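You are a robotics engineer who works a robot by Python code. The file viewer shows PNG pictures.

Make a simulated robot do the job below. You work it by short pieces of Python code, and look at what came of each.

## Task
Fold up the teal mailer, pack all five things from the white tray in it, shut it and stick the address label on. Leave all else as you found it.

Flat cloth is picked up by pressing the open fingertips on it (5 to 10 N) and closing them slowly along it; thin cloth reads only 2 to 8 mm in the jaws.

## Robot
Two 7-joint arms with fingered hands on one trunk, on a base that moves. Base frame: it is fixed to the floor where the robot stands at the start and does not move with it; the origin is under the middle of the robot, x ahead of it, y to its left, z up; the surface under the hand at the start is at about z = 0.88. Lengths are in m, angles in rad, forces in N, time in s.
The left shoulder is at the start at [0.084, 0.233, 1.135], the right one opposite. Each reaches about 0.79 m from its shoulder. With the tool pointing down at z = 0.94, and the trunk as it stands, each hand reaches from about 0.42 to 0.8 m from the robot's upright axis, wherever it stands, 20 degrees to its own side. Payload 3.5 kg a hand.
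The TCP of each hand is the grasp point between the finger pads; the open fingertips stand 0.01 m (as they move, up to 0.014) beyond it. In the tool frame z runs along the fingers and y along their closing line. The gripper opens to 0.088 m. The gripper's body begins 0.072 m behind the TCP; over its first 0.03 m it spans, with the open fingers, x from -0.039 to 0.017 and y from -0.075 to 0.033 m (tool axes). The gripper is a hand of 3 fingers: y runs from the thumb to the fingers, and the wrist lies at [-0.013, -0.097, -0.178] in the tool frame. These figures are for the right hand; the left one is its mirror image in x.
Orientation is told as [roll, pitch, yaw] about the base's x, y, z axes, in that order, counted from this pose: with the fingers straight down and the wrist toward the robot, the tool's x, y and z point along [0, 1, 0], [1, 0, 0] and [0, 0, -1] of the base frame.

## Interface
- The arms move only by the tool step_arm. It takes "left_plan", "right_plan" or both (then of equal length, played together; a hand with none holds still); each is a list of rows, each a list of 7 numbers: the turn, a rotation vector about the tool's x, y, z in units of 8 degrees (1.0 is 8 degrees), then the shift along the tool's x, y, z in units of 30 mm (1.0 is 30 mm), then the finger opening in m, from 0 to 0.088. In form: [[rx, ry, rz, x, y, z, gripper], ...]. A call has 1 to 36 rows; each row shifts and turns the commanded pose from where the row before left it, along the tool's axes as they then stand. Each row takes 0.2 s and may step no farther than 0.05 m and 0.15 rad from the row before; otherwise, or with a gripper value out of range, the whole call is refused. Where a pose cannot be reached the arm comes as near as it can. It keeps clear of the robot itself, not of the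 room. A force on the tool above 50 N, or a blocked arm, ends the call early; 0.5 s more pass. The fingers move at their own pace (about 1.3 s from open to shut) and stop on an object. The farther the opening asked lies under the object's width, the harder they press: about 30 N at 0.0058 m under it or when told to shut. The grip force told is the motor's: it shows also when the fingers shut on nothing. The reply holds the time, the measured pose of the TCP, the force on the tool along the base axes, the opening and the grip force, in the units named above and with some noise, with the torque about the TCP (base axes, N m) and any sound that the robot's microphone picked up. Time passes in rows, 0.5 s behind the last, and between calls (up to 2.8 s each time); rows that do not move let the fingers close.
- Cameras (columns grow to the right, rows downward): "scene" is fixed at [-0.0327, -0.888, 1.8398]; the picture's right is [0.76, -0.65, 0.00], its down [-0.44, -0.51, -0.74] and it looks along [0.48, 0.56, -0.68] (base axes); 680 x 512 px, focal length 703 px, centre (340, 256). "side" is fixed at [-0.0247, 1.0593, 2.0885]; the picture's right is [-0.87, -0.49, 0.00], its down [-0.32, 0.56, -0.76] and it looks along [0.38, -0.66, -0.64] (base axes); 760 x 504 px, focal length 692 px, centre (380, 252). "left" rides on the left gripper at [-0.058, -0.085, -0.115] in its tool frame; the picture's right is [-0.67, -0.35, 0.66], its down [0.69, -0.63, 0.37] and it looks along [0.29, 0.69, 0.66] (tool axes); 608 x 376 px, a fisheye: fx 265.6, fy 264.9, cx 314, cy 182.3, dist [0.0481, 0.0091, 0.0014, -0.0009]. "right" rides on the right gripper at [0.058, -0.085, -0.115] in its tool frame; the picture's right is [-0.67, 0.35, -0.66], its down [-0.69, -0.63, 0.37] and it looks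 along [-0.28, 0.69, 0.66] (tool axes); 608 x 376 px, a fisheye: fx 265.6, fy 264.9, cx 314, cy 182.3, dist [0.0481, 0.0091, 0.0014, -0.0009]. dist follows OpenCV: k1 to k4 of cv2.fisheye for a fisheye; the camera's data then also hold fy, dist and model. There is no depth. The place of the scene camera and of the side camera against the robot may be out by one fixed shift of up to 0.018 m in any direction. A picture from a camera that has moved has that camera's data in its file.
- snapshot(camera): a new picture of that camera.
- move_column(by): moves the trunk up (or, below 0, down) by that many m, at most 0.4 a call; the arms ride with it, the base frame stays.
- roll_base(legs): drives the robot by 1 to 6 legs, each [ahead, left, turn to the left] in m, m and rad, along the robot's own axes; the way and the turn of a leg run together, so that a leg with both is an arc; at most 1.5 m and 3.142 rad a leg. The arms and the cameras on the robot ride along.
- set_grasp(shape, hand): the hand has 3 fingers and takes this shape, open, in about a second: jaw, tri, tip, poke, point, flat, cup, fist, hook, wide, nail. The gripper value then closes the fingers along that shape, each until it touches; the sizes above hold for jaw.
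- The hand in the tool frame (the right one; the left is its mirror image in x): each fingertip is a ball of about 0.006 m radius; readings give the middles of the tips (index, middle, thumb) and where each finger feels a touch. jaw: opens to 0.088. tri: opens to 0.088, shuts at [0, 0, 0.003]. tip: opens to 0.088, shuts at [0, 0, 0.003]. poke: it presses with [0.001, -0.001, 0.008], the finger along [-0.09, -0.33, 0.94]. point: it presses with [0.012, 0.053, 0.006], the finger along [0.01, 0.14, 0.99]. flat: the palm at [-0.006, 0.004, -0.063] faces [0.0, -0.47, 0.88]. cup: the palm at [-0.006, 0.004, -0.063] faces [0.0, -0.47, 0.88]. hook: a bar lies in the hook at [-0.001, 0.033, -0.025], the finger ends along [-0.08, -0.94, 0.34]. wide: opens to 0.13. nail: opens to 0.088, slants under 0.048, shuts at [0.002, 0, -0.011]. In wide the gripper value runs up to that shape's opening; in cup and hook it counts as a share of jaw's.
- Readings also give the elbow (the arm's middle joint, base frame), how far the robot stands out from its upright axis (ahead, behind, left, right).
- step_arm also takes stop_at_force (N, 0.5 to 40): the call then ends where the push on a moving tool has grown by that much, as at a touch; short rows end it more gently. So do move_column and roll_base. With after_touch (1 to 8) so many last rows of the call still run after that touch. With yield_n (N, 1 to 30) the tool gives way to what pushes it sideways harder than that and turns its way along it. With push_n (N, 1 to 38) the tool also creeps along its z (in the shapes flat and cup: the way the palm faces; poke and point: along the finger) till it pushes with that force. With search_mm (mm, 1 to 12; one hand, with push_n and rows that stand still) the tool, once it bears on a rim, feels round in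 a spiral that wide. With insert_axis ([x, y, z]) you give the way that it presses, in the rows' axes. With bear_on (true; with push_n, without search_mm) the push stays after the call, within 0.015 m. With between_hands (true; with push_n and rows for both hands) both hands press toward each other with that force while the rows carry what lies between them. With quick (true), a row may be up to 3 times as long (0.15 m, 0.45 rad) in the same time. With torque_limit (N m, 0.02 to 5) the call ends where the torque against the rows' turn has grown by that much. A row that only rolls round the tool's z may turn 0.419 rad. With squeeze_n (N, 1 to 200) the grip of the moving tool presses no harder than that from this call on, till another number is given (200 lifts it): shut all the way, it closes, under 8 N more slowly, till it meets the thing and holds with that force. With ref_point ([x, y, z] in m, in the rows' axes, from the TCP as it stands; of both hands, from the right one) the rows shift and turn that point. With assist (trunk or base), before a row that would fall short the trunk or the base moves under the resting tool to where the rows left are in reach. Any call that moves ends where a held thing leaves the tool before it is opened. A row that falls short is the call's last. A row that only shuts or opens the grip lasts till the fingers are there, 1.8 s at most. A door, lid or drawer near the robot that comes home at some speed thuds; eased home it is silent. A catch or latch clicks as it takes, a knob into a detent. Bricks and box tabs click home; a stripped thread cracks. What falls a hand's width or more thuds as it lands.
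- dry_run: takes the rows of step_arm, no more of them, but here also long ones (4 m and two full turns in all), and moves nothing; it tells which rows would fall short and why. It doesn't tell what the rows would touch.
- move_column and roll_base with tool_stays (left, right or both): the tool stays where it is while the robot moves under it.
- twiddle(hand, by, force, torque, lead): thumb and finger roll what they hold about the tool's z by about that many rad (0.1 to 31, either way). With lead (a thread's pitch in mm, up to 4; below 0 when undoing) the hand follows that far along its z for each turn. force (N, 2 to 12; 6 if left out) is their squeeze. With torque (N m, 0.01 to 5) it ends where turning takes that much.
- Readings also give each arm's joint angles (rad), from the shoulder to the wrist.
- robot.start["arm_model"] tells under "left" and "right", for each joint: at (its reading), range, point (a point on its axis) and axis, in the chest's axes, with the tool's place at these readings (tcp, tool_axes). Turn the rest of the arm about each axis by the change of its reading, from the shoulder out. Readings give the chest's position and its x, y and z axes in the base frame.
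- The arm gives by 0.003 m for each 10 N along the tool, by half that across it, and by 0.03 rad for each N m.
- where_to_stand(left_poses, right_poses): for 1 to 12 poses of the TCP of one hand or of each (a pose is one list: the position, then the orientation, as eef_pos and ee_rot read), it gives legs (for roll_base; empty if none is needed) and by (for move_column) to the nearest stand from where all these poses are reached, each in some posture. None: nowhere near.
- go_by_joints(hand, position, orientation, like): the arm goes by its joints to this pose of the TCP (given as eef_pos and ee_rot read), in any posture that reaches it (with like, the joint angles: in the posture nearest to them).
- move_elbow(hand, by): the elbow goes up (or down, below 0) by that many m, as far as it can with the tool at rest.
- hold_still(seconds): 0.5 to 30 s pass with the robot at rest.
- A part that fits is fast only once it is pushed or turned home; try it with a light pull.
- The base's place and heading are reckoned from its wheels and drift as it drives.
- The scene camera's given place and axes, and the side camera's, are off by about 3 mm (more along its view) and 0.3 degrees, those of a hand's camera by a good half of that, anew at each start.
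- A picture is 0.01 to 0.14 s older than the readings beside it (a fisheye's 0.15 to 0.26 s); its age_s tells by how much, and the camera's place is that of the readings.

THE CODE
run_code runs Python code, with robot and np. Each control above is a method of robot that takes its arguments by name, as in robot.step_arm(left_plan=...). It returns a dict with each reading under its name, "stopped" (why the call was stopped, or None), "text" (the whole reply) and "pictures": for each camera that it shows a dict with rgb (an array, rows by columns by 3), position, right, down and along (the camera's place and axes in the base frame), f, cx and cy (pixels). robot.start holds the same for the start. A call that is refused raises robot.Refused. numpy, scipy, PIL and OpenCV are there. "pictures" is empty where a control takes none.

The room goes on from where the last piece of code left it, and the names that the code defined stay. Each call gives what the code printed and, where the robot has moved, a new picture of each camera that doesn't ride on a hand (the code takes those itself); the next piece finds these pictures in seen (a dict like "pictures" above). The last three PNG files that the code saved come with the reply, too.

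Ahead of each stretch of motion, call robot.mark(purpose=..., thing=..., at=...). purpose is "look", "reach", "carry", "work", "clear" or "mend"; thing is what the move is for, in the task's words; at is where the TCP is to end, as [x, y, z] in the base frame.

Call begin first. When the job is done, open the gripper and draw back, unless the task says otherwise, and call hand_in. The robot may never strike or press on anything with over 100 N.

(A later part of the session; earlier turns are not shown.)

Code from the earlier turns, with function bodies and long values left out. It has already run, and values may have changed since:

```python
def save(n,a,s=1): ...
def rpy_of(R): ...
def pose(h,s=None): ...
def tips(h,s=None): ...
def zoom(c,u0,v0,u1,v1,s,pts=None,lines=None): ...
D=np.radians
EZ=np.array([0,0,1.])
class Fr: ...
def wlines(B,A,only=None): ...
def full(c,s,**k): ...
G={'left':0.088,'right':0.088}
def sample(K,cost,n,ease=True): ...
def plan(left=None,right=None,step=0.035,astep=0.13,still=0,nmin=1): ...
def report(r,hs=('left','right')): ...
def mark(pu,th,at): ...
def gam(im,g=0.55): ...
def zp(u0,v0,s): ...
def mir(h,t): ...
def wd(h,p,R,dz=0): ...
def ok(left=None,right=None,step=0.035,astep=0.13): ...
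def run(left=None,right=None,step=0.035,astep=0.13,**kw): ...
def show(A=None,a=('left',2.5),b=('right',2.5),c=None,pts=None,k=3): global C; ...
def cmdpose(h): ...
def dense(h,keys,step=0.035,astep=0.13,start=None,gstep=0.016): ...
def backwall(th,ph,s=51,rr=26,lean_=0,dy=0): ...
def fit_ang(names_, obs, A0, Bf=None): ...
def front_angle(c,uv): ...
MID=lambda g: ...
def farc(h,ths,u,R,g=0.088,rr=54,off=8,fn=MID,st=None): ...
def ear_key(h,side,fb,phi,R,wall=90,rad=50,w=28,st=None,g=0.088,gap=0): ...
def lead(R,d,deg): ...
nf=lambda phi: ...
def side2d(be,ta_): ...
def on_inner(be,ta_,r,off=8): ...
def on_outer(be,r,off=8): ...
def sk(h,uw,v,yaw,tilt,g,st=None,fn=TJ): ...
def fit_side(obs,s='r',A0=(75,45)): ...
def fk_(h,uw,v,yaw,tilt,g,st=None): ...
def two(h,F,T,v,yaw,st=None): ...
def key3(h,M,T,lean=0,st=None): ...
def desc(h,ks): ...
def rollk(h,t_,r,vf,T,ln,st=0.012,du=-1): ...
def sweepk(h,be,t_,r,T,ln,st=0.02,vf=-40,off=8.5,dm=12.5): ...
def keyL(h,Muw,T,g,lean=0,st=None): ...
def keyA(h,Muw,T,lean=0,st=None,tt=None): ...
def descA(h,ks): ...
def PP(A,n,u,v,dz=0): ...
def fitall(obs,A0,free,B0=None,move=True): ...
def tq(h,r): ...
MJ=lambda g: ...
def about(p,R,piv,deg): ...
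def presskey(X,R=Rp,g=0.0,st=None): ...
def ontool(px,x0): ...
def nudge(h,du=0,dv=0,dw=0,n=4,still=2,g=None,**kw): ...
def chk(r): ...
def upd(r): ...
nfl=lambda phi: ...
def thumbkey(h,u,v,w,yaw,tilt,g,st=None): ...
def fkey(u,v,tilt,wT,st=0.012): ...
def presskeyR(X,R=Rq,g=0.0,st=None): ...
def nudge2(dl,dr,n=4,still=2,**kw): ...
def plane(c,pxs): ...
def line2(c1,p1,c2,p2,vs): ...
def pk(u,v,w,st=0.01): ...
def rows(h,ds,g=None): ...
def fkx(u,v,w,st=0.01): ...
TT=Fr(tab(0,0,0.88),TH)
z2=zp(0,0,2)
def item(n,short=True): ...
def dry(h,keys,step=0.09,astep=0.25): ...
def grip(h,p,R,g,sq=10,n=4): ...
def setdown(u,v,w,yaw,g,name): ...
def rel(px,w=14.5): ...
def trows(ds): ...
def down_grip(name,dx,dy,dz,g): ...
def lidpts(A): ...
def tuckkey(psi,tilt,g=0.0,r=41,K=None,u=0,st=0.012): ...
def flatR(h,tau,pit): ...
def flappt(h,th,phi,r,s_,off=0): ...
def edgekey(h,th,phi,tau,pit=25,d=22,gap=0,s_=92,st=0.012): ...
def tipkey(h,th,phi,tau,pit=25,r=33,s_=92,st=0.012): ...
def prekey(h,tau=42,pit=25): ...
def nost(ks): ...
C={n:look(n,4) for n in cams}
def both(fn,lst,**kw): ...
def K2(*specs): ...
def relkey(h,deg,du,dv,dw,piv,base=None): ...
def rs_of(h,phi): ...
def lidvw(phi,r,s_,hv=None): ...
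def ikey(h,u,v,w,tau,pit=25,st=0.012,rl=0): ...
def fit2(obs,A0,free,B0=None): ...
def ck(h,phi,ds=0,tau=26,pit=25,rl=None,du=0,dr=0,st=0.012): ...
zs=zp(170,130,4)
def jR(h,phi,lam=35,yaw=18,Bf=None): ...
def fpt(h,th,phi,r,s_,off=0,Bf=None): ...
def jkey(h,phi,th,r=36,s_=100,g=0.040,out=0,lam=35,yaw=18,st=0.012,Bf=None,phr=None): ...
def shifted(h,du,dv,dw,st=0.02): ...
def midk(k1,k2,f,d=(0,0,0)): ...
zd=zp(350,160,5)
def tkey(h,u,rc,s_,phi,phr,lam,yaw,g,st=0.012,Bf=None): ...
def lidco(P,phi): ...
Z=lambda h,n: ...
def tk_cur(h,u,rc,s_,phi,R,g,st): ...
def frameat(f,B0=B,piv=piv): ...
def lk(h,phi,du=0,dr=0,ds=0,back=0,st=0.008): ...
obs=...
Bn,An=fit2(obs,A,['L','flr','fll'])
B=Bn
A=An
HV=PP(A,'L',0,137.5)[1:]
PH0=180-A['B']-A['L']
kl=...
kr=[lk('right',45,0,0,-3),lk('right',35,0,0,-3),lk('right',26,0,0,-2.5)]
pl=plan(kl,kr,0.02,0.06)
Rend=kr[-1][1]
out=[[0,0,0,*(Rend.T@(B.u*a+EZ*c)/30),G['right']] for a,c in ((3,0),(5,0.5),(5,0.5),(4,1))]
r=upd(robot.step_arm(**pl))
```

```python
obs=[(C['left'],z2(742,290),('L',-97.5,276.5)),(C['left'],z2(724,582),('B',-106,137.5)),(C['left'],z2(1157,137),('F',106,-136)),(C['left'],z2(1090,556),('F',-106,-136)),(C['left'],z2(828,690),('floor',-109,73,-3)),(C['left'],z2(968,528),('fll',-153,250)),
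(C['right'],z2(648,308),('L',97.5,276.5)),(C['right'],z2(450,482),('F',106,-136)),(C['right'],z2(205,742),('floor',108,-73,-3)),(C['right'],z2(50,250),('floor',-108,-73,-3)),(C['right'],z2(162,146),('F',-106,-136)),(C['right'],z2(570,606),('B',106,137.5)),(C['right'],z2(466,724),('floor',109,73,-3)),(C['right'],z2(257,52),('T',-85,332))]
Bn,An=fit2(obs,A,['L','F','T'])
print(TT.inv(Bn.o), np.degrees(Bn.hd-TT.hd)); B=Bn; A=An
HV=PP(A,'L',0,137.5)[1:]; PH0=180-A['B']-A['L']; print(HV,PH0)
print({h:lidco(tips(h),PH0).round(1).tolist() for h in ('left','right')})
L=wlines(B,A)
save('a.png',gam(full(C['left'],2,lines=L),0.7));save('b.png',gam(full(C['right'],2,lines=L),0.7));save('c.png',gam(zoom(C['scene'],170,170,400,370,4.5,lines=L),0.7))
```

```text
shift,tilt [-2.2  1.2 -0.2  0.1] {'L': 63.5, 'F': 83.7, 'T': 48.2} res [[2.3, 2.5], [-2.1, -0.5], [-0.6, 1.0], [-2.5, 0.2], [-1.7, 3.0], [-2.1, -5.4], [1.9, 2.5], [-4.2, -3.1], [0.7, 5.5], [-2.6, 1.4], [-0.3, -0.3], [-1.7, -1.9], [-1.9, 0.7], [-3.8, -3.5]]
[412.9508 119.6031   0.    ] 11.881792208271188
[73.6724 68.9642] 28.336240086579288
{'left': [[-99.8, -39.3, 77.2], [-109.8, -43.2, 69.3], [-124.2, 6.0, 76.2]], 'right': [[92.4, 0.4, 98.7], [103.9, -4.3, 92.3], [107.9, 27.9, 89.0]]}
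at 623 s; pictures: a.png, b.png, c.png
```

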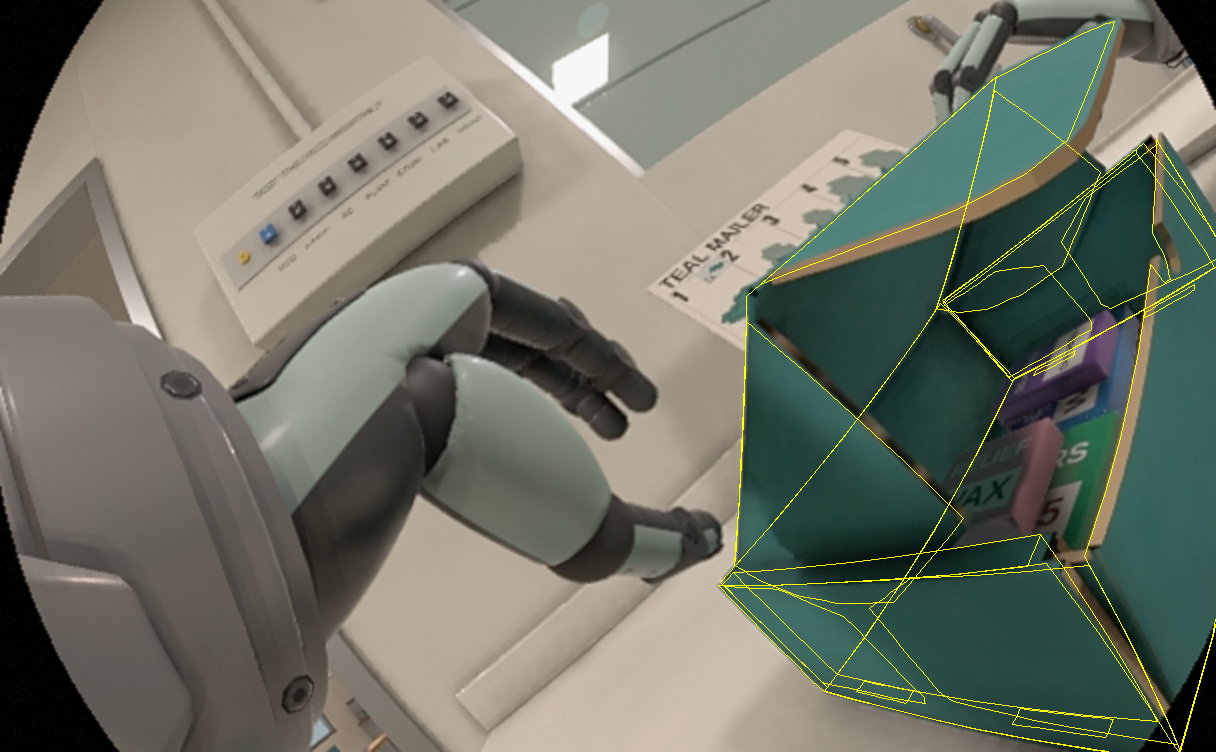

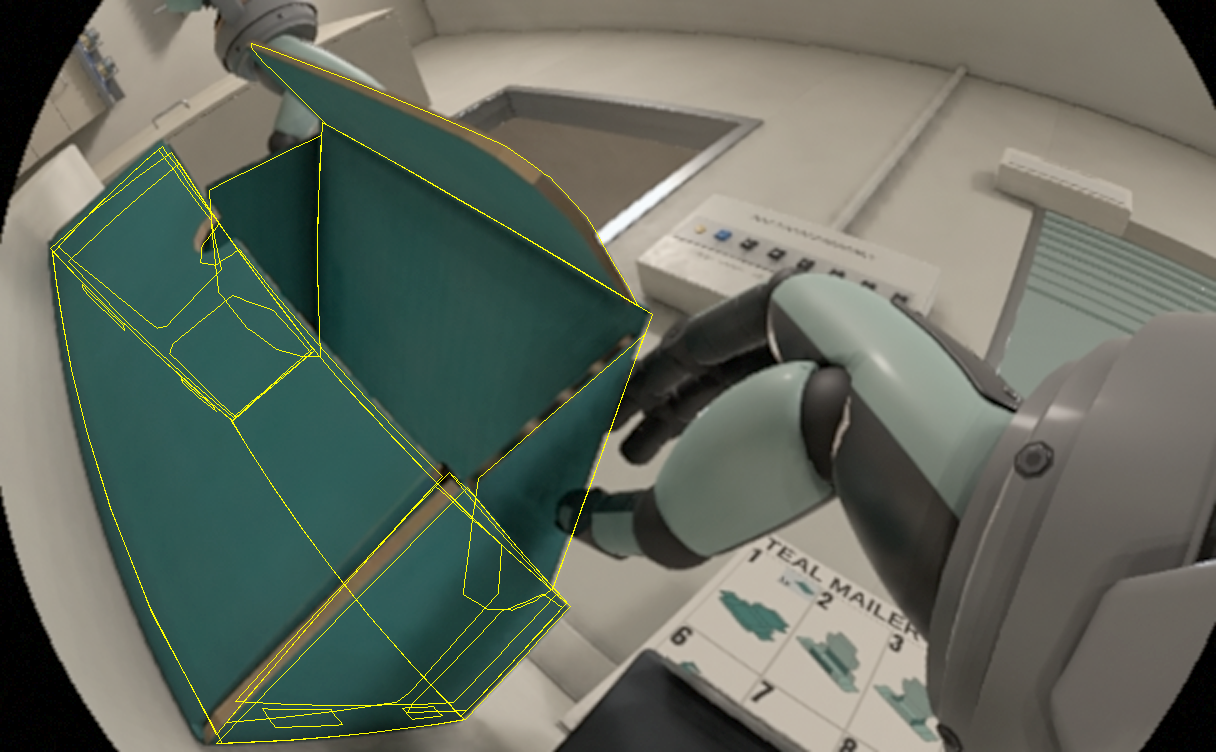

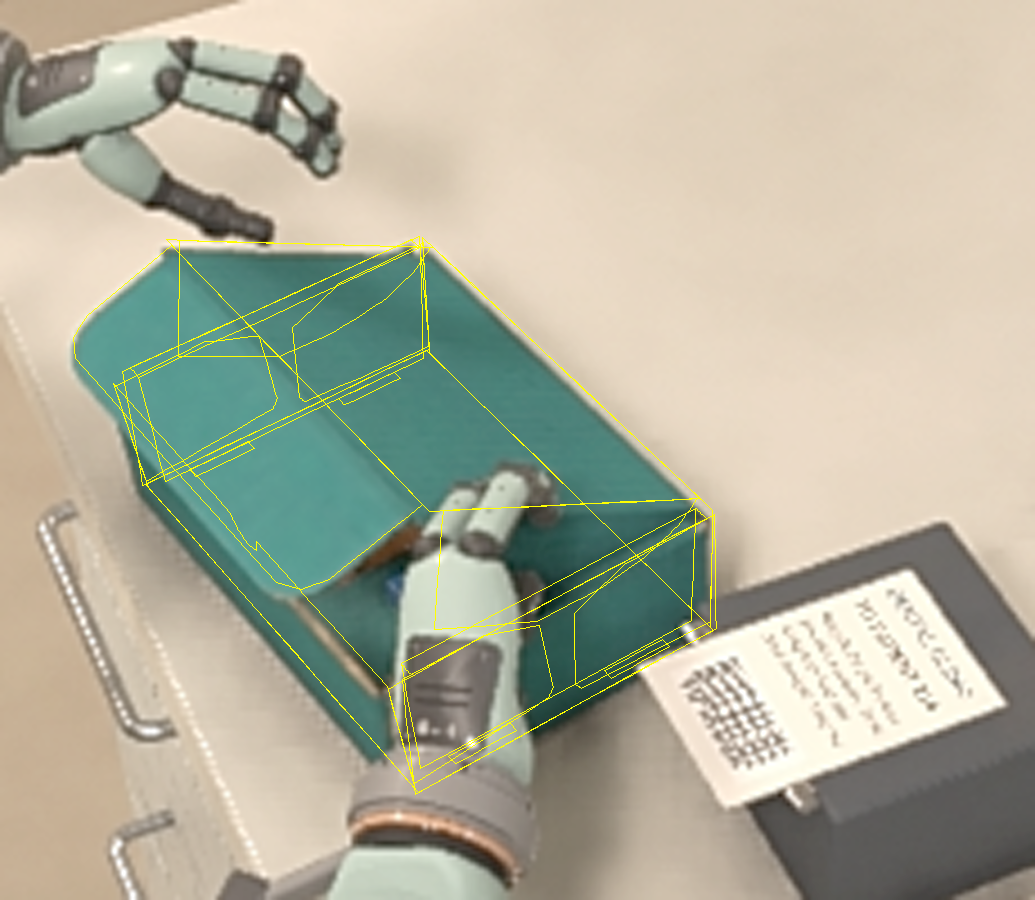

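```python
Rs=B.R(-90,10,0); print(np.stack([B.u,B.v,EZ])@Rs)
cur=lambda h:(pose(h)[0],pose(h)[1],G[h])
kstop=(B.p(0,83.5,42),Rs,0.088,0.012)
kabove=(B.p(-5,94,95),Rs,0.088)
kl=[midk(cur('left'),kabove,0.5,(-15,12,32))[:2]+(0.06,),kabove,kstop]
def ckey(phi,T,r=35,g=0.061,u=10,lift=0,st=0.008):
    th=np.array([139+r*np.cos(D(T))+7.5*np.sin(D(T)),r*np.sin(D(T))-7.5*np.cos(D(T))]); sep=g*1000+12.4
    f=np.array([th[0]-np.sqrt(sep**2-(th[1]+7.5)**2),-7.5])
    a=lidvw(phi,th[1],th[0]); b=lidvw(phi,f[1],f[0]); tilt=np.degrees(np.arctan2(b[1]-a[1],b[0]-a[0])); R=B.R(0,tilt)
    return (B.p(u,*((a+b)/2+[0,lift]))-R@np.array([0,0,0.002]),R,g,st)
pre=ckey(46,50,lift=26)[:3]
k1=shifted('right',5,14,36,st=0.012); k2=midk(k1,pre,0.35,(42,0,38))
kr=[k1,k2,pre]
seq=[ckey(40,52),ckey(30,70),ckey(26,90),ckey(24,105),ckey(18,106)]
print(dry('left',kl)); print(dry('right',kr+seq),[round(float(wd('right',k[0],k[1])),3) for k in kr+seq],wd('left',kstop[0],Rs))
for h,kk in (('left',kl),('right',kr)):
    K,cost=dense(h,kk,0.035,0.13)
    for p,R,g in [q[:3] for q in sample(K,cost,12)]:
        print('  ',[B.inv(p+R@mir(h,v)).round(0).tolist() for v in ([0,-g/2-.006,.002],[.005,g/2+.006,.002],[.058,-.085,-.115])])
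for k in seq: print(B.inv(k[0]).round(0),np.degrees(rpy_of(k[1])).round(0))
```

```text
[[ 0.      0.9848  0.1736]
 [ 1.      0.      0.    ]
 [ 0.      0.1736 -0.9848]]
every row is in reach
every row is in reach [0.405, 0.327, 0.438, 0.402, 0.341, 0.325, 0.327, 0.317] 0.5389858635228578
   [[-121.0, 11.0, 103.0], [-93.0, 31.0, 144.0], [-168.0, -121.0, 133.0]]
   [[-115.0, 24.0, 108.0], [-77.0, 45.0, 149.0], [-171.0, -99.0, 151.0]]
   [[-109.0, 39.0, 114.0], [-61.0, 59.0, 153.0], [-172.0, -74.0, 169.0]]
   [[-103.0, 54.0, 120.0], [-45.0, 72.0, 157.0], [-170.0, -48.0, 188.0]]
   [[-91.0, 64.0, 110.0], [-21.0, 79.0, 144.0], [-158.0, -26.0, 191.0]]
   [[-78.0, 74.0, 100.0], [4.0, 83.0, 129.0], [-142.0, -4.0, 192.0]]
   [[-64.0, 85.0, 91.0], [28.0, 87.0, 113.0], [-124.0, 19.0, 193.0]]
   [[-54.0, 93.0, 80.0], [45.0, 88.0, 98.0], [-108.0, 35.0, 189.0]]
   [[-52.0, 90.0, 66.0], [46.0, 85.0, 84.0], [-107.0, 32.0, 175.0]]
   [[-51.0, 88.0, 52.0], [48.0, 83.0, 70.0], [-106.0, 30.0, 161.0]]
   [[-50.0, 85.0, 38.0], [49.0, 80.0, 56.0], [-104.0, 27.0, 147.0]]
   [[-49.0, 83.0, 31.0], [50.0, 78.0, 49.0], [-104.0, 25.0, 140.0]]
   [[109.0, -16.0, 96.0], [95.0, -12.0, 125.0], [150.0, -156.0, 72.0]]
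   [[112.0, -10.0, 113.0], [98.0, -5.0, 141.0], [153.0, -150.0, 88.0]]
   [[114.0, -7.0, 130.0], [100.0, -1.0, 158.0], [152.0, -149.0, 114.0]]
   [[117.0, -12.0, 149.0], [102.0, -0.0, 175.0], [145.0, -157.0, 159.0]]
   [[119.0, -17.0, 168.0], [104.0, 0.0, 191.0], [137.0, -159.0, 205.0]]
   [[117.0, -23.0, 183.0], [102.0, 1.0, 202.0], [122.0, -156.0, 245.0]]
   [[99.0, -30.0, 183.0], [82.0, 3.0, 200.0], [90.0, -148.0, 268.0]]
   [[81.0, -38.0, 184.0], [64.0, 6.0, 196.0], [58.0, -134.0, 289.0]]
   [[61.0, -45.0, 187.0], [46.0, 8.0, 191.0], [27.0, -117.0, 305.0]]
   [[41.0, -51.0, 191.0], [29.0, 10.0, 184.0], [-4.0, -95.0, 318.0]]
   [[21.0, -56.0, 197.0], [13.0, 10.0, 176.0], [-34.0, -71.0, 325.0]]
   [[10.0, -58.0, 200.0], [5.0, 9.0, 172.0], [-48.0, -59.0, 327.0]]
[ 10. -33. 151.] [-0. 15. -4.]
[ 10. -42. 124.] [ 0. -1. -4.]
[ 10. -37. 110.] [-0. -9. -4.]
[ 10. -31. 102.] [  0. -12.  -4.]
[ 10. -33.  90.] [  0. -18.  -4.]
at 623 s; pictures: scene, side
```

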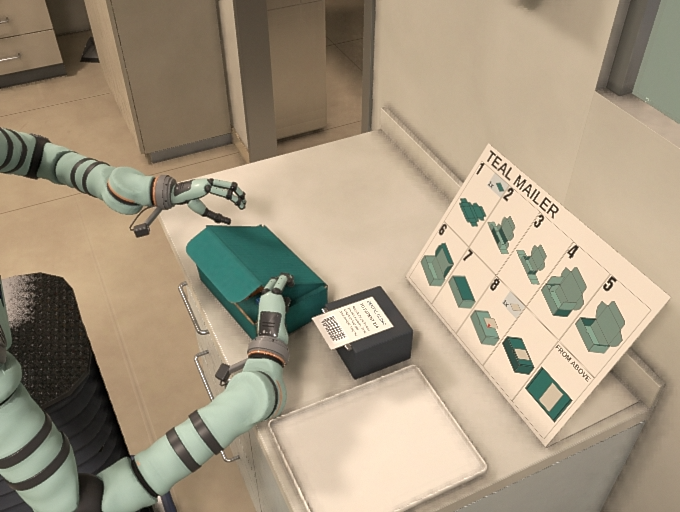

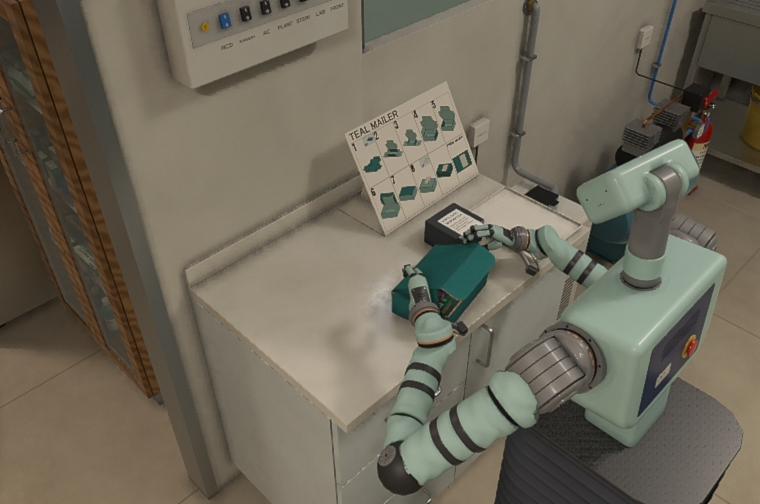

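```python
Rs=B.R(-87,10,0); kstop=(B.p(0,85.5,42),Rs,0.088,0.014); kabove=(B.p(-5,96,97),Rs,0.088)
kl=[midk(cur('left'),kabove,0.5,(-18,16,34))[:2]+(0.06,),kabove,kstop]
k1=shifted('right',0.5,14,36,st=0.012); k2=midk(k1,pre,0.35,(44,0,38)); kr=[k1,k2,pre]
mark('reach','tuck flap of the teal mailer',pre[0])
r=run(kl,kr,still=1); print(tq('left',r),tq('right',r))
A['L']=180-A['B']-42
show(A,a=('left',2),b=('right',2),c=('scene',170,130,400,370,4))
```

```text
left tcp [ 1.3 86.  41.5] yaw -87.2 tilt 10.0 roll -0.2 F [-0.6  0.7 -0.1] g 0.0875 0.0 tips [[50.4, 83.4, 47.5], [49.3, 98.3, 46.8], [-47.9, 83.9, 31.6]]
right tcp [  8.7 -20.6 187.1] yaw 0.2 tilt -22.1 roll -0.2 F [0.1 0.  0.2] g 0.061 0.0 tips [[4.1, 12.3, 171.4], [17.8, 11.9, 171.3], [9.1, -55.7, 198.8]]
  | left joints allow a turn about the tool's z of: [0.524, -1.396]
  | right joints allow a turn about the tool's z of: [1.396, -1.745]
(array([-0.6,  0.7, -0.1]), array([-0.03, -0.01, -0.05])) (array([0.1, 0. , 0.2]), array([ 0.03, -0.02,  0.03]))
at 627 s; pictures: scene, side, a.png, b.png, c.png
```

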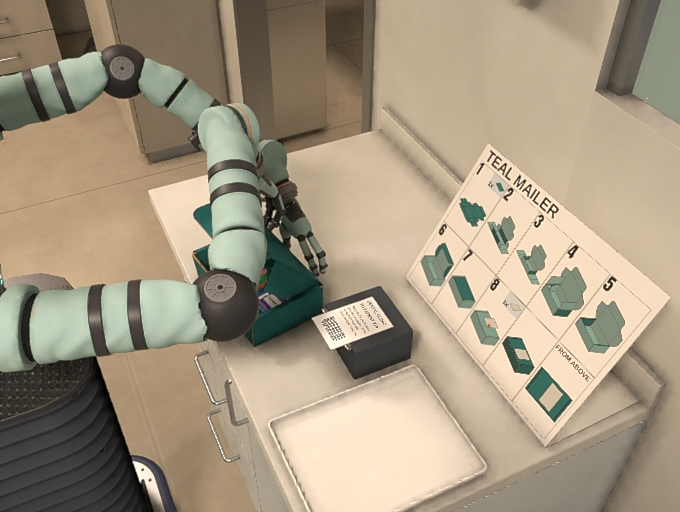

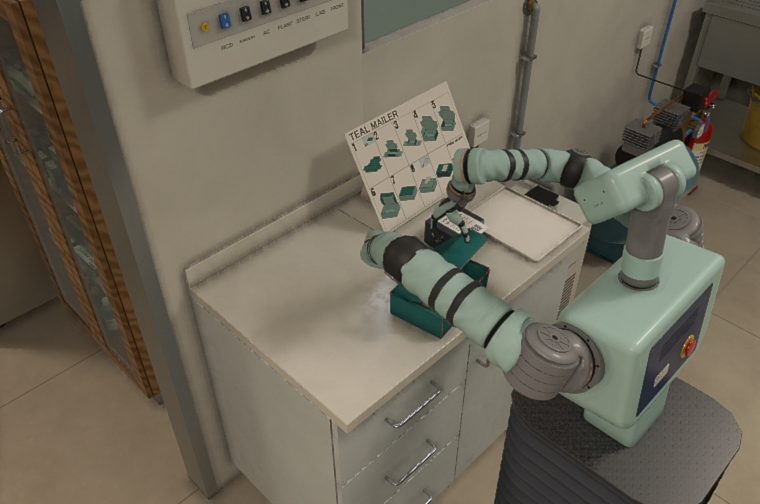

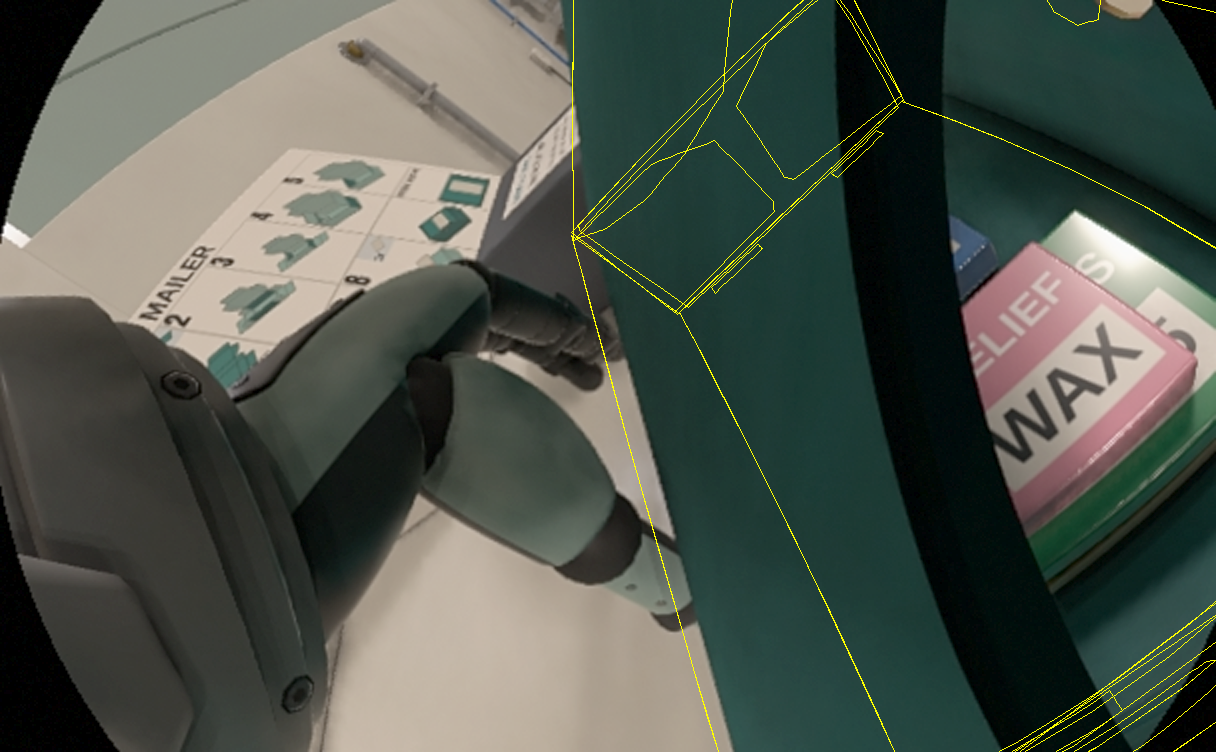

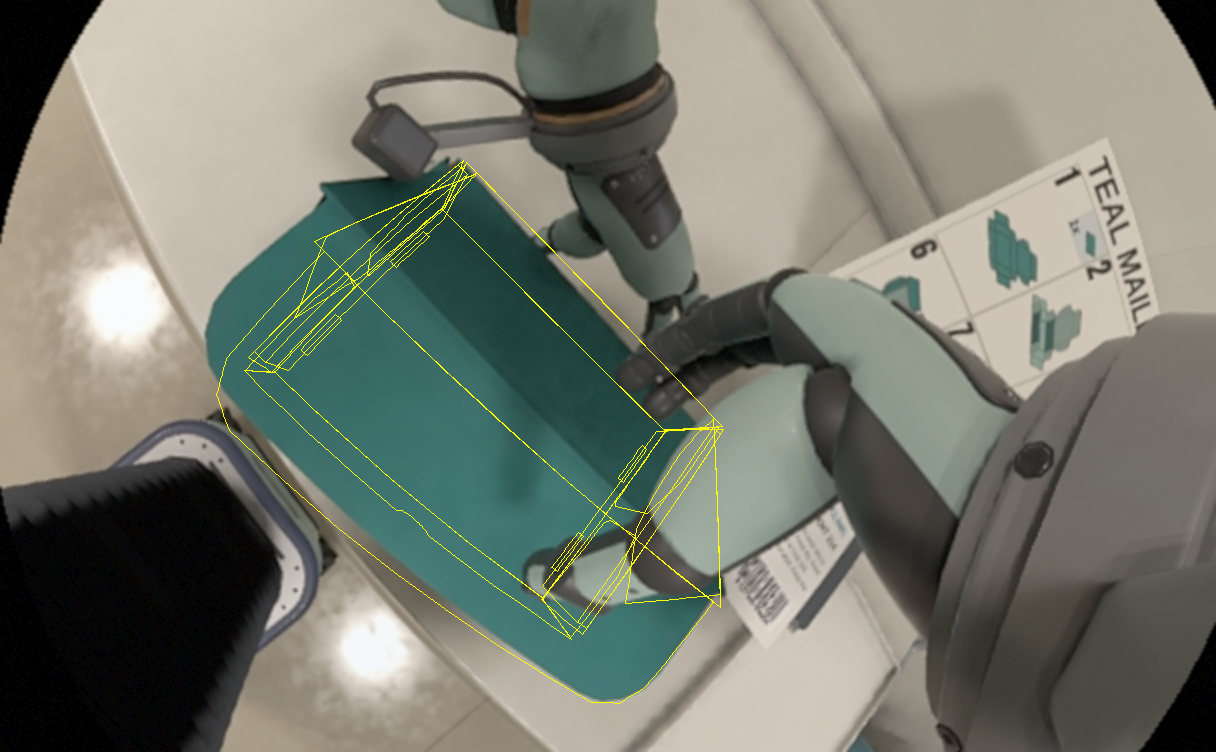

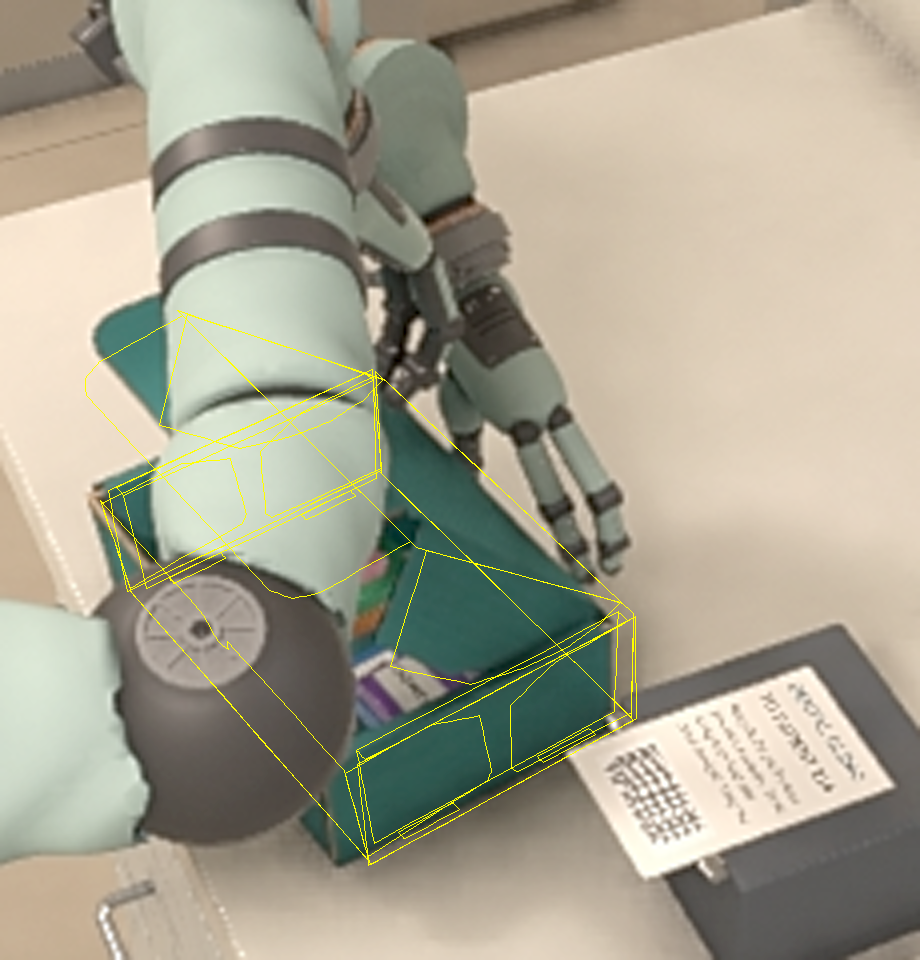

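```python
obs=[(C['scene'],zs(337,866),('floor',109,-73,-3)),(C['scene'],zs(608,622),('B',106,137.5)),(C['scene'],zs(91,497),('F',-106,-136)),(C['scene'],zs(95,333),('T',-88,328)),
(C['right'],z2(321,186),('L',-97.5,276.5)),(C['right'],z2(449,159),('B',-106,137.5)),(C['right'],z2(208,325),('T',-87,330)),(C['right'],z2(618,703),('T',87,330)),(C['side'],(444.5,337.5),('floor',-109,-73,-3)),(C['side'],(390.5,311.5),('floor',-109,73,-3)),(C['side'],(489.5,267.5),('F',106,-136))]
Bn,An=fitall(obs,A,['L','T'])
print(TT.inv(Bn.o), np.degrees(Bn.hd-TT.hd)); B=Bn; A=An
HV=PP(A,'L',0,137.5)[1:]; PH0=180-A['B']-A['L']; print(HV,PH0)
print({h:B.inv(tips(h)).round(1).tolist() for h in ('left','right')},lidco(tips('right'),PH0).round(1))
p,R=pose('left'); print('cam',lidco(p+R@np.array([-.058,-.085,-.115]),PH0))
L=wlines(B,A)
save('a.png',gam(zoom(C['side'],350,190,530,360,5,lines=L),0.7));save('b.png',gam(full(C['right'],2,lines=L),0.7));save('c.png',gam(zoom(C['scene'],170,170,400,370,4.5,lines=L),0.7))
```

```text
shift [-7.5 -8.1 -2.6] {'L': np.float64(41.3), 'T': np.float64(57.6)} res [[-1.4, 0.9], [-1.0, -0.4], [-2.1, -1.7], [-0.2, -1.1], [0.6, -3.1], [3.9, 0.6], [-1.3, 5.2], [1.2, -1.6], [-4.9, 2.8], [-1.7, 2.8], [0.0, 2.8]]
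[407.2434 110.114    0.    ] 9.267532094269441
[73.6724 68.9642] 50.61701223415056
{'left': [[53.7, 94.1, 47.5], [51.9, 108.8, 46.8], [-44.5, 90.1, 31.6]], 'right': [[10.7, 21.0, 171.4], [24.4, 21.1, 171.3], [18.8, -46.7, 198.8]]} [[ 10.7 -24.3 112.7]
 [ 24.4 -24.3 112.4]
 [ 18.8  10.7 176.7]]
cam [-93.173   -9.2491  84.596 ]
at 627 s; pictures: a.png, b.png, c.png
```

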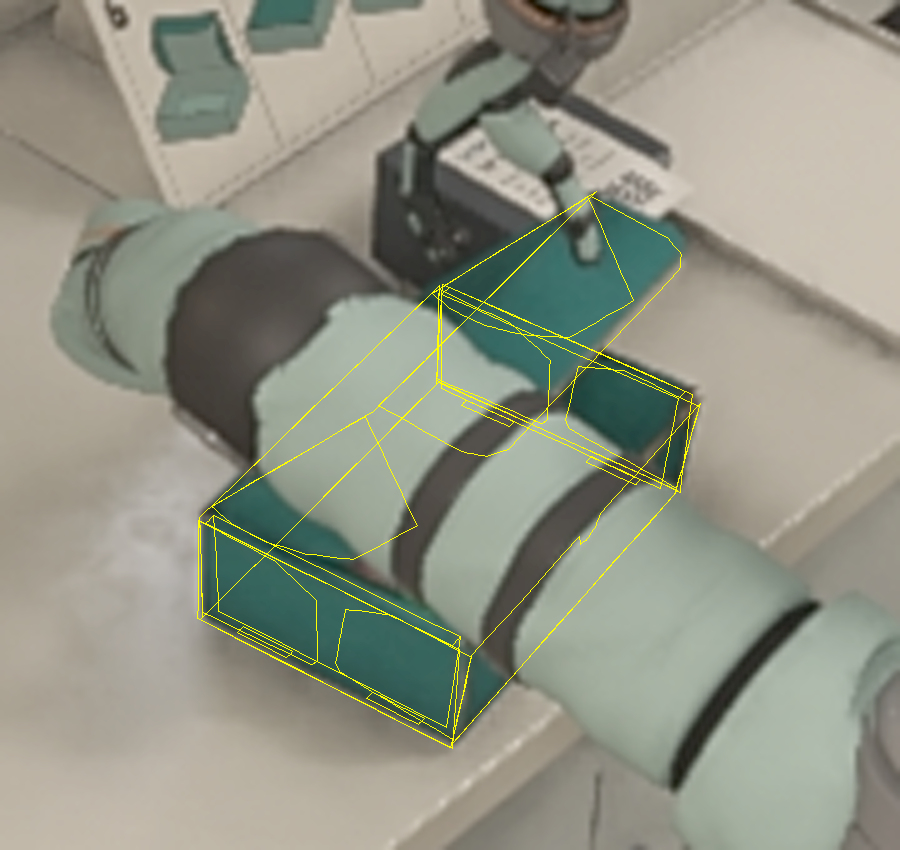

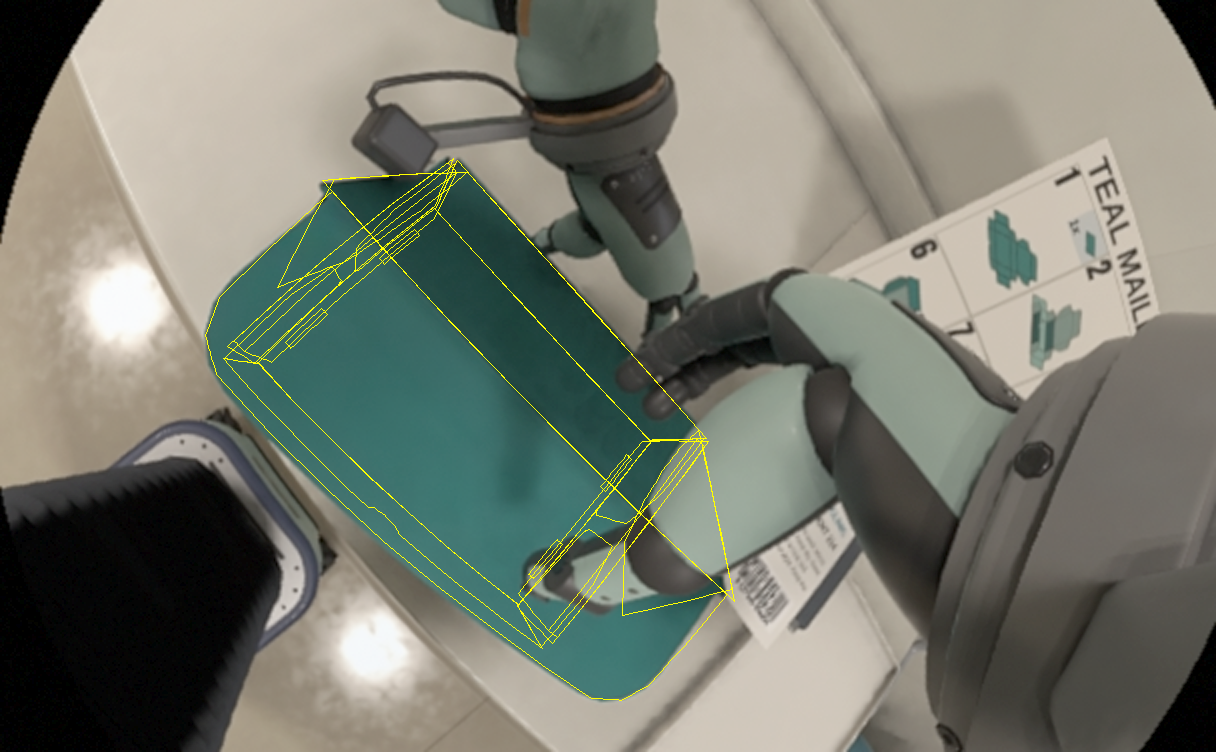

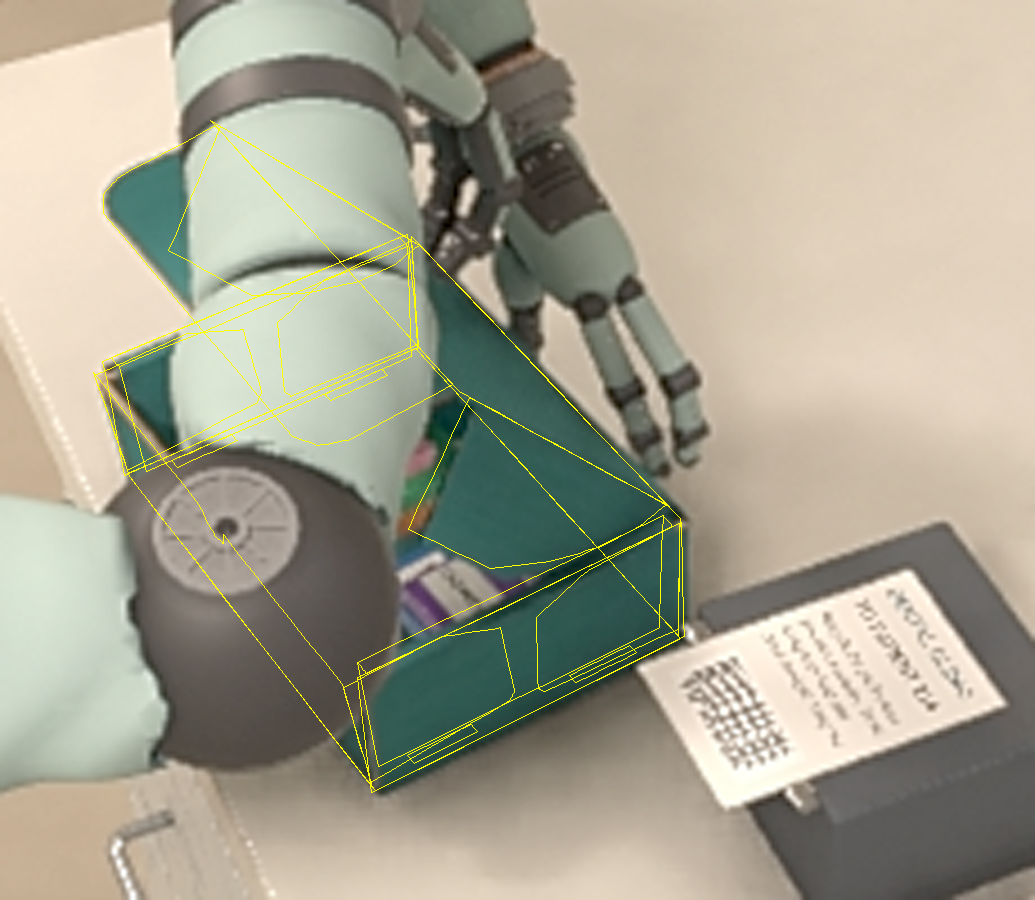

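```python
Bnow=B
def ckf(phi,T,f,**k):
    global B
    B=Fr(Bnow.o+Bnow.v*0.0103*f,Bnow.hd+D(2.4*f)); key=ckey(phi,T,u=5,**k); B=Bnow; return key
kr=[ckf(50,55,0,lift=3,st=0.014),ckf(42,58,0),ckf(34,69,0),ckf(29,84,0.45),ckf(26.5,96,0.9),ckf(25,103,1)]
mark('work','tuck flap of the teal mailer',kr[-1][0])
r=run(right=kr,step=0.02,astep=0.07,still=2); report(r,['left']); print(tq('left',r),tq('right',r))
B=Fr(Bnow.o+Bnow.v*0.0103,Bnow.hd+D(2.4)); A['L']=180-A['B']-25; A['T']=103
show(A,a=('left',2),b=('right',2),c=('scene',170,170,400,370,4.5))
```

```text
right tcp [  6.6 -25.4 105. ] yaw 2.0 tilt 10.9 roll 0.1 F [-0.3 -3.2  2.1] g 0.0615 0.1 tips [[0.6, 12.0, 108.7], [15.5, 10.8, 109.1], [7.7, -61.9, 95.3]]
  | left_mean force: [2.09, -0.08, -0.11]
  | left_touch: [-, -, [-0.0079, -0.0407, -0.0318]]
  | right_mean force: [-3.4, 0.26, 1.93]
  | right_touch: [-, [-0.0103, 0.0327, 0.0078], [0.0, -0.0339, 0.0052]]
  | right joints allow a turn about the tool's z of: [0.524, -5.411]
left tcp [ 4.7 94.5 41.4] yaw -84.5 tilt 10.0 roll -0.1 F [-0.   2.7 -0.7] g 0.0825 0.0 tips [[53.9, 94.2, 47.4], [52.1, 109.0, 46.7], [-44.3, 90.2, 31.5]]
  | left_mean force: [2.09, -0.08, -0.11]
  | left_touch: [-, -, [-0.0079, -0.0407, -0.0318]]
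  | right_mean force: [-3.4, 0.26, 1.93]
  | right_touch: [-, [-0.0103, 0.0327, 0.0078], [0.0, -0.0339, 0.0052]]
  | right joints allow a turn about the tool's z of: [0.524, -5.411]
(array([-0.2,  2.1, -0.1]), array([-0.07, -0.04, -0.09])) (array([ 0.2, -3.4,  1.9]), array([-0.11,  0.01, -0.04]))
at 631 s; pictures: scene, side, a.png, b.png, c.png
```

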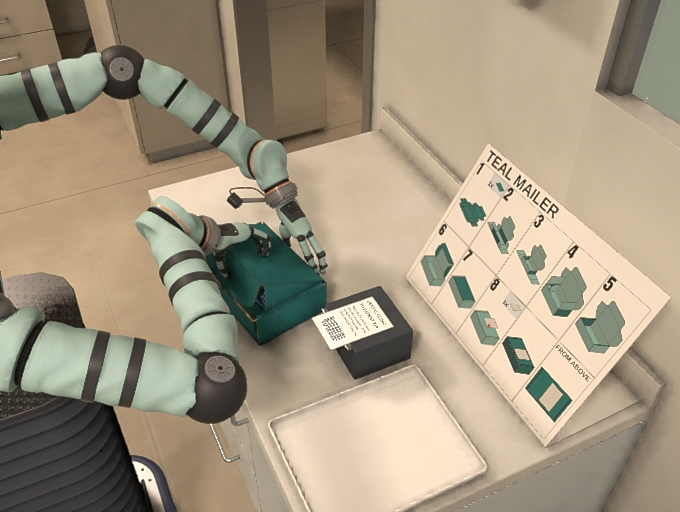

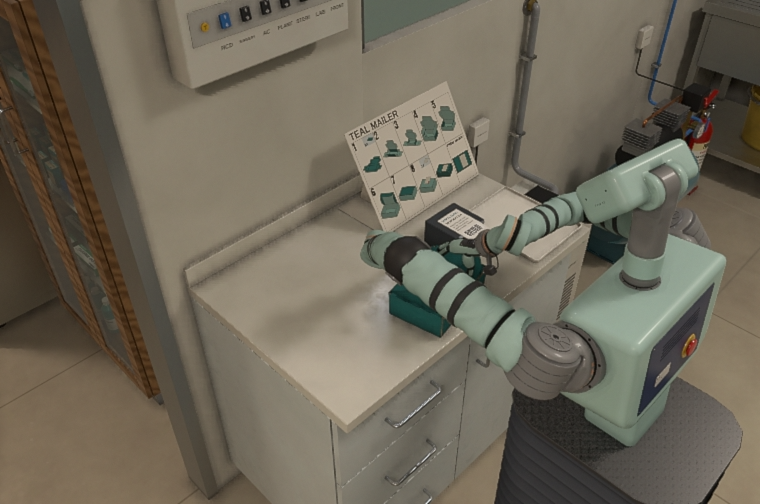

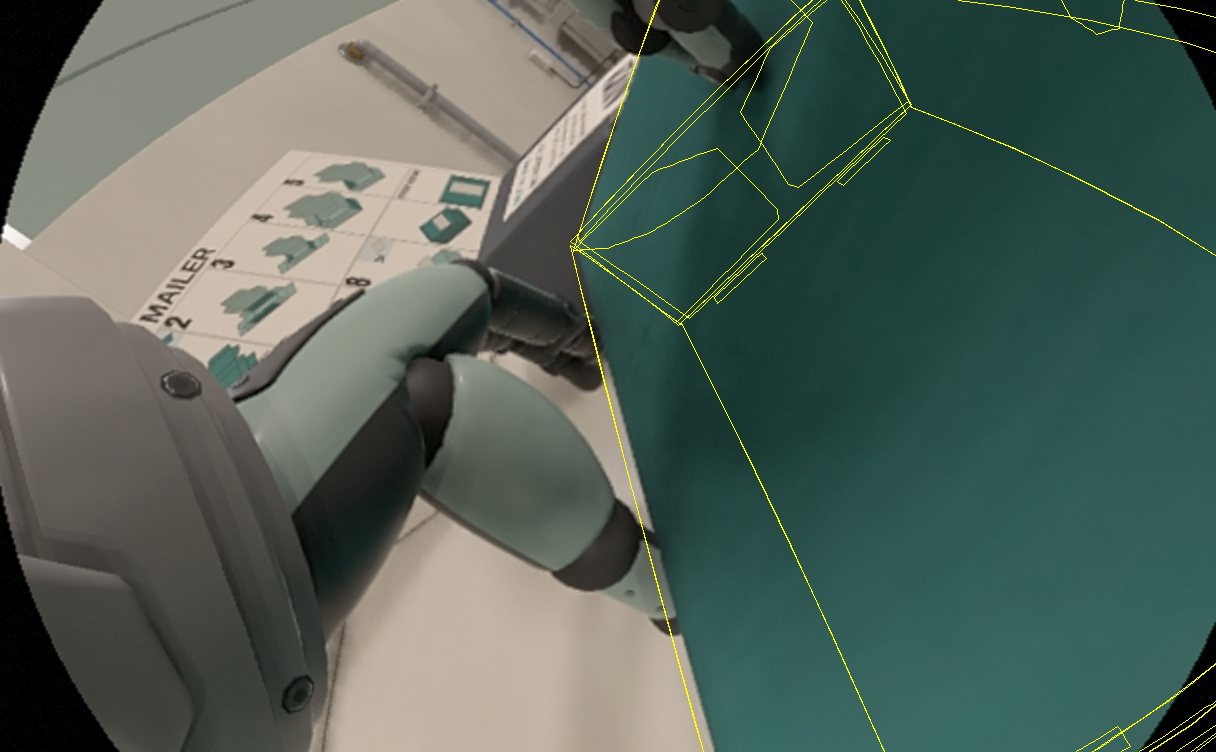

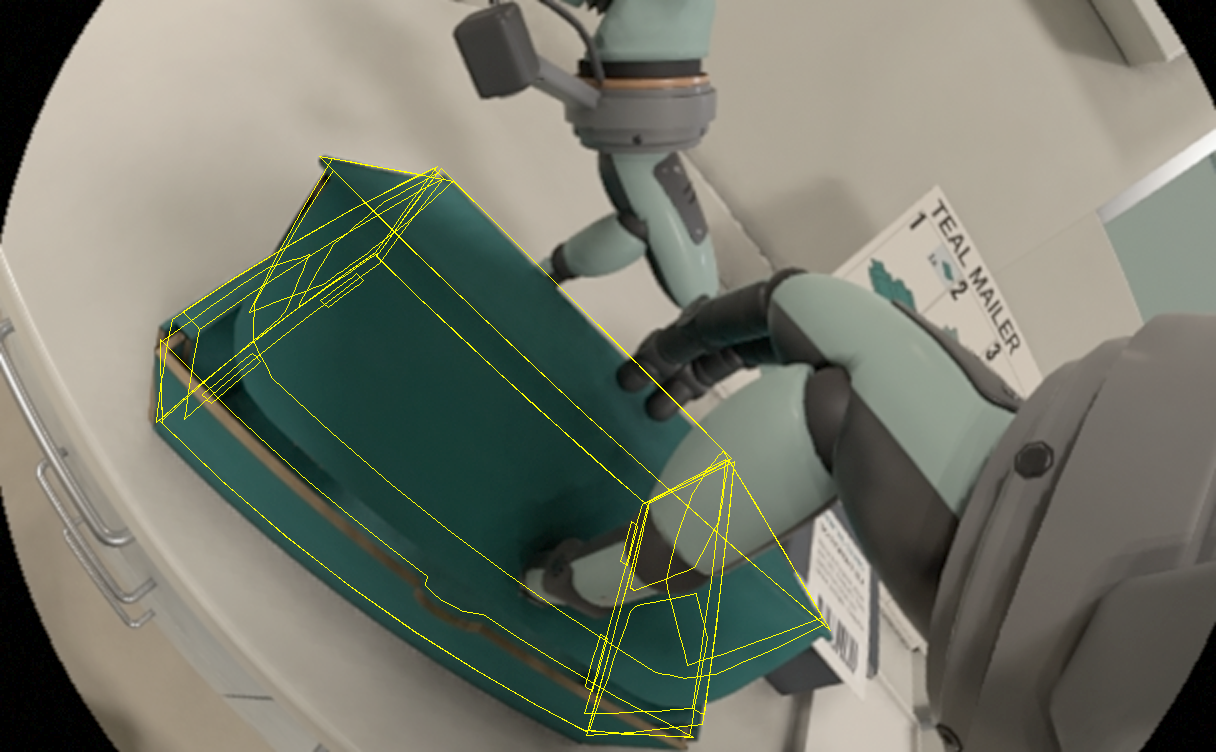

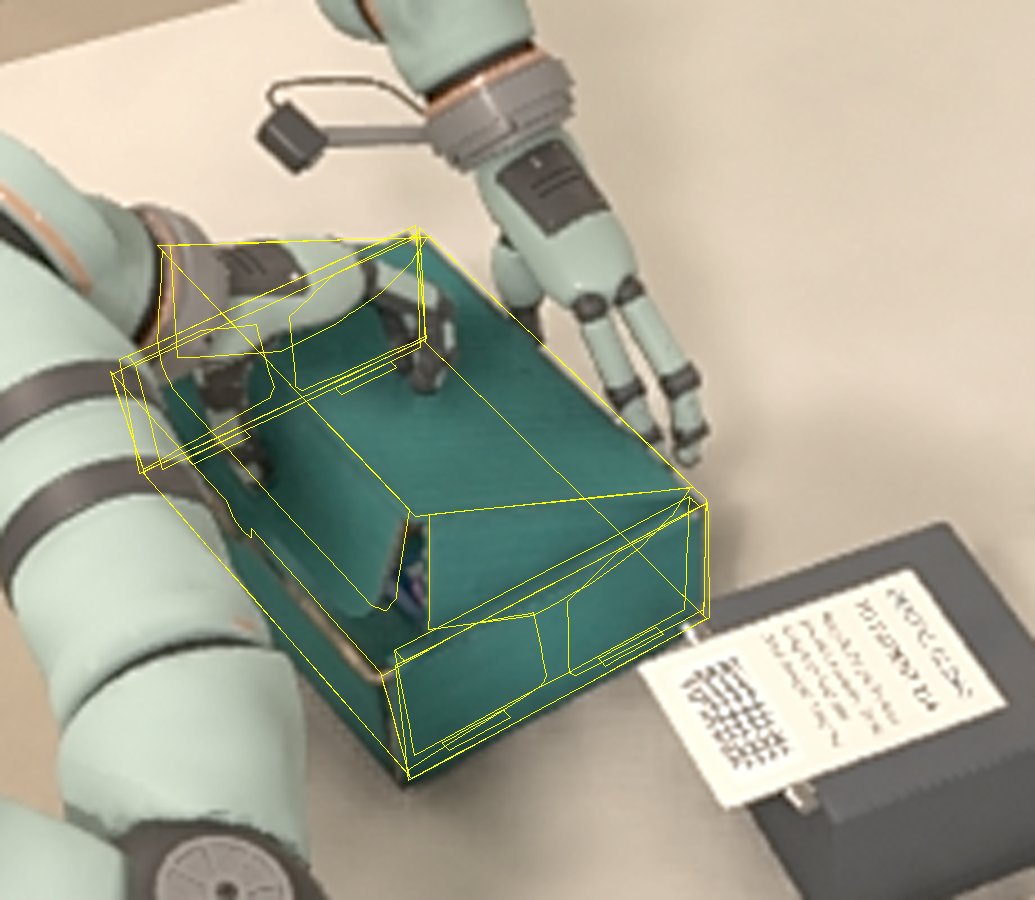

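```python
zs2=zp(170,170,4.5)
obs=[(C['scene'],zs2(405,788),('floor',109,-73,-3)),(C['scene'],zs2(700,503),('B',106,137.5)),(C['scene'],zs2(378,678),('F',106,-136)),(C['scene'],zs2(410,515),('L',97.5,276.5)),(C['scene'],zs2(368,614),('T',87,330)),
(C['right'],z2(320,160),('L',-97.5,276.5)),(C['right'],z2(831,635),('L',97.5,276.5)),(C['right'],z2(159,343),('F',-106,-136)),(C['right'],z2(685,744),('F',106,-136)),(C['right'],z2(155,425),('floor',-108,-73,-3)),(C['right'],z2(237,358),('T',-87,330)),(C['right'],z2(688,706),('T',87,330)),(C['right'],z2(437,170),('B',-106,137.5))]
Bn,An=fitall(obs,A,['L','T','F']); B=Bn; A=An
print(PP(A,'T',0,335),PP(A,'F',50,-136),180-A['B']-A['L'], B.inv(tips('right')).round(1))
L=wlines(B,A)
save('b.png',gam(full(C['right'],2,lines=L),0.6)); save('a.png',gam(zoom(C['scene'],200,250,290,350,9),0.6))
```

```text
shift [ 1.  -1.3 -0.4] {'L': np.float64(66.8), 'T': np.float64(93.9), 'F': np.float64(83.0)} res [[0.4, 0.4], [0.9, -0.1], [-0.7, -0.3], [0.5, 0.8], [-0.9, 0.9], [-0.1, -0.6], [0.3, 0.2], [-0.7, -0.0], [3.6, -0.1], [0.1, 1.4], [-1.8, -1.2], [-1.0, -1.4], [2.7, 0.4]]
[  0.     -73.3479  73.2524] [ 50.     -79.3563  67.0198] 25.0494367501708 [[ -0.3   3.  108.7]
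 [ 14.5   1.2 109.1]
 [  4.1 -71.1  95.3]]
at 631 s; pictures: b.png, a.png
```

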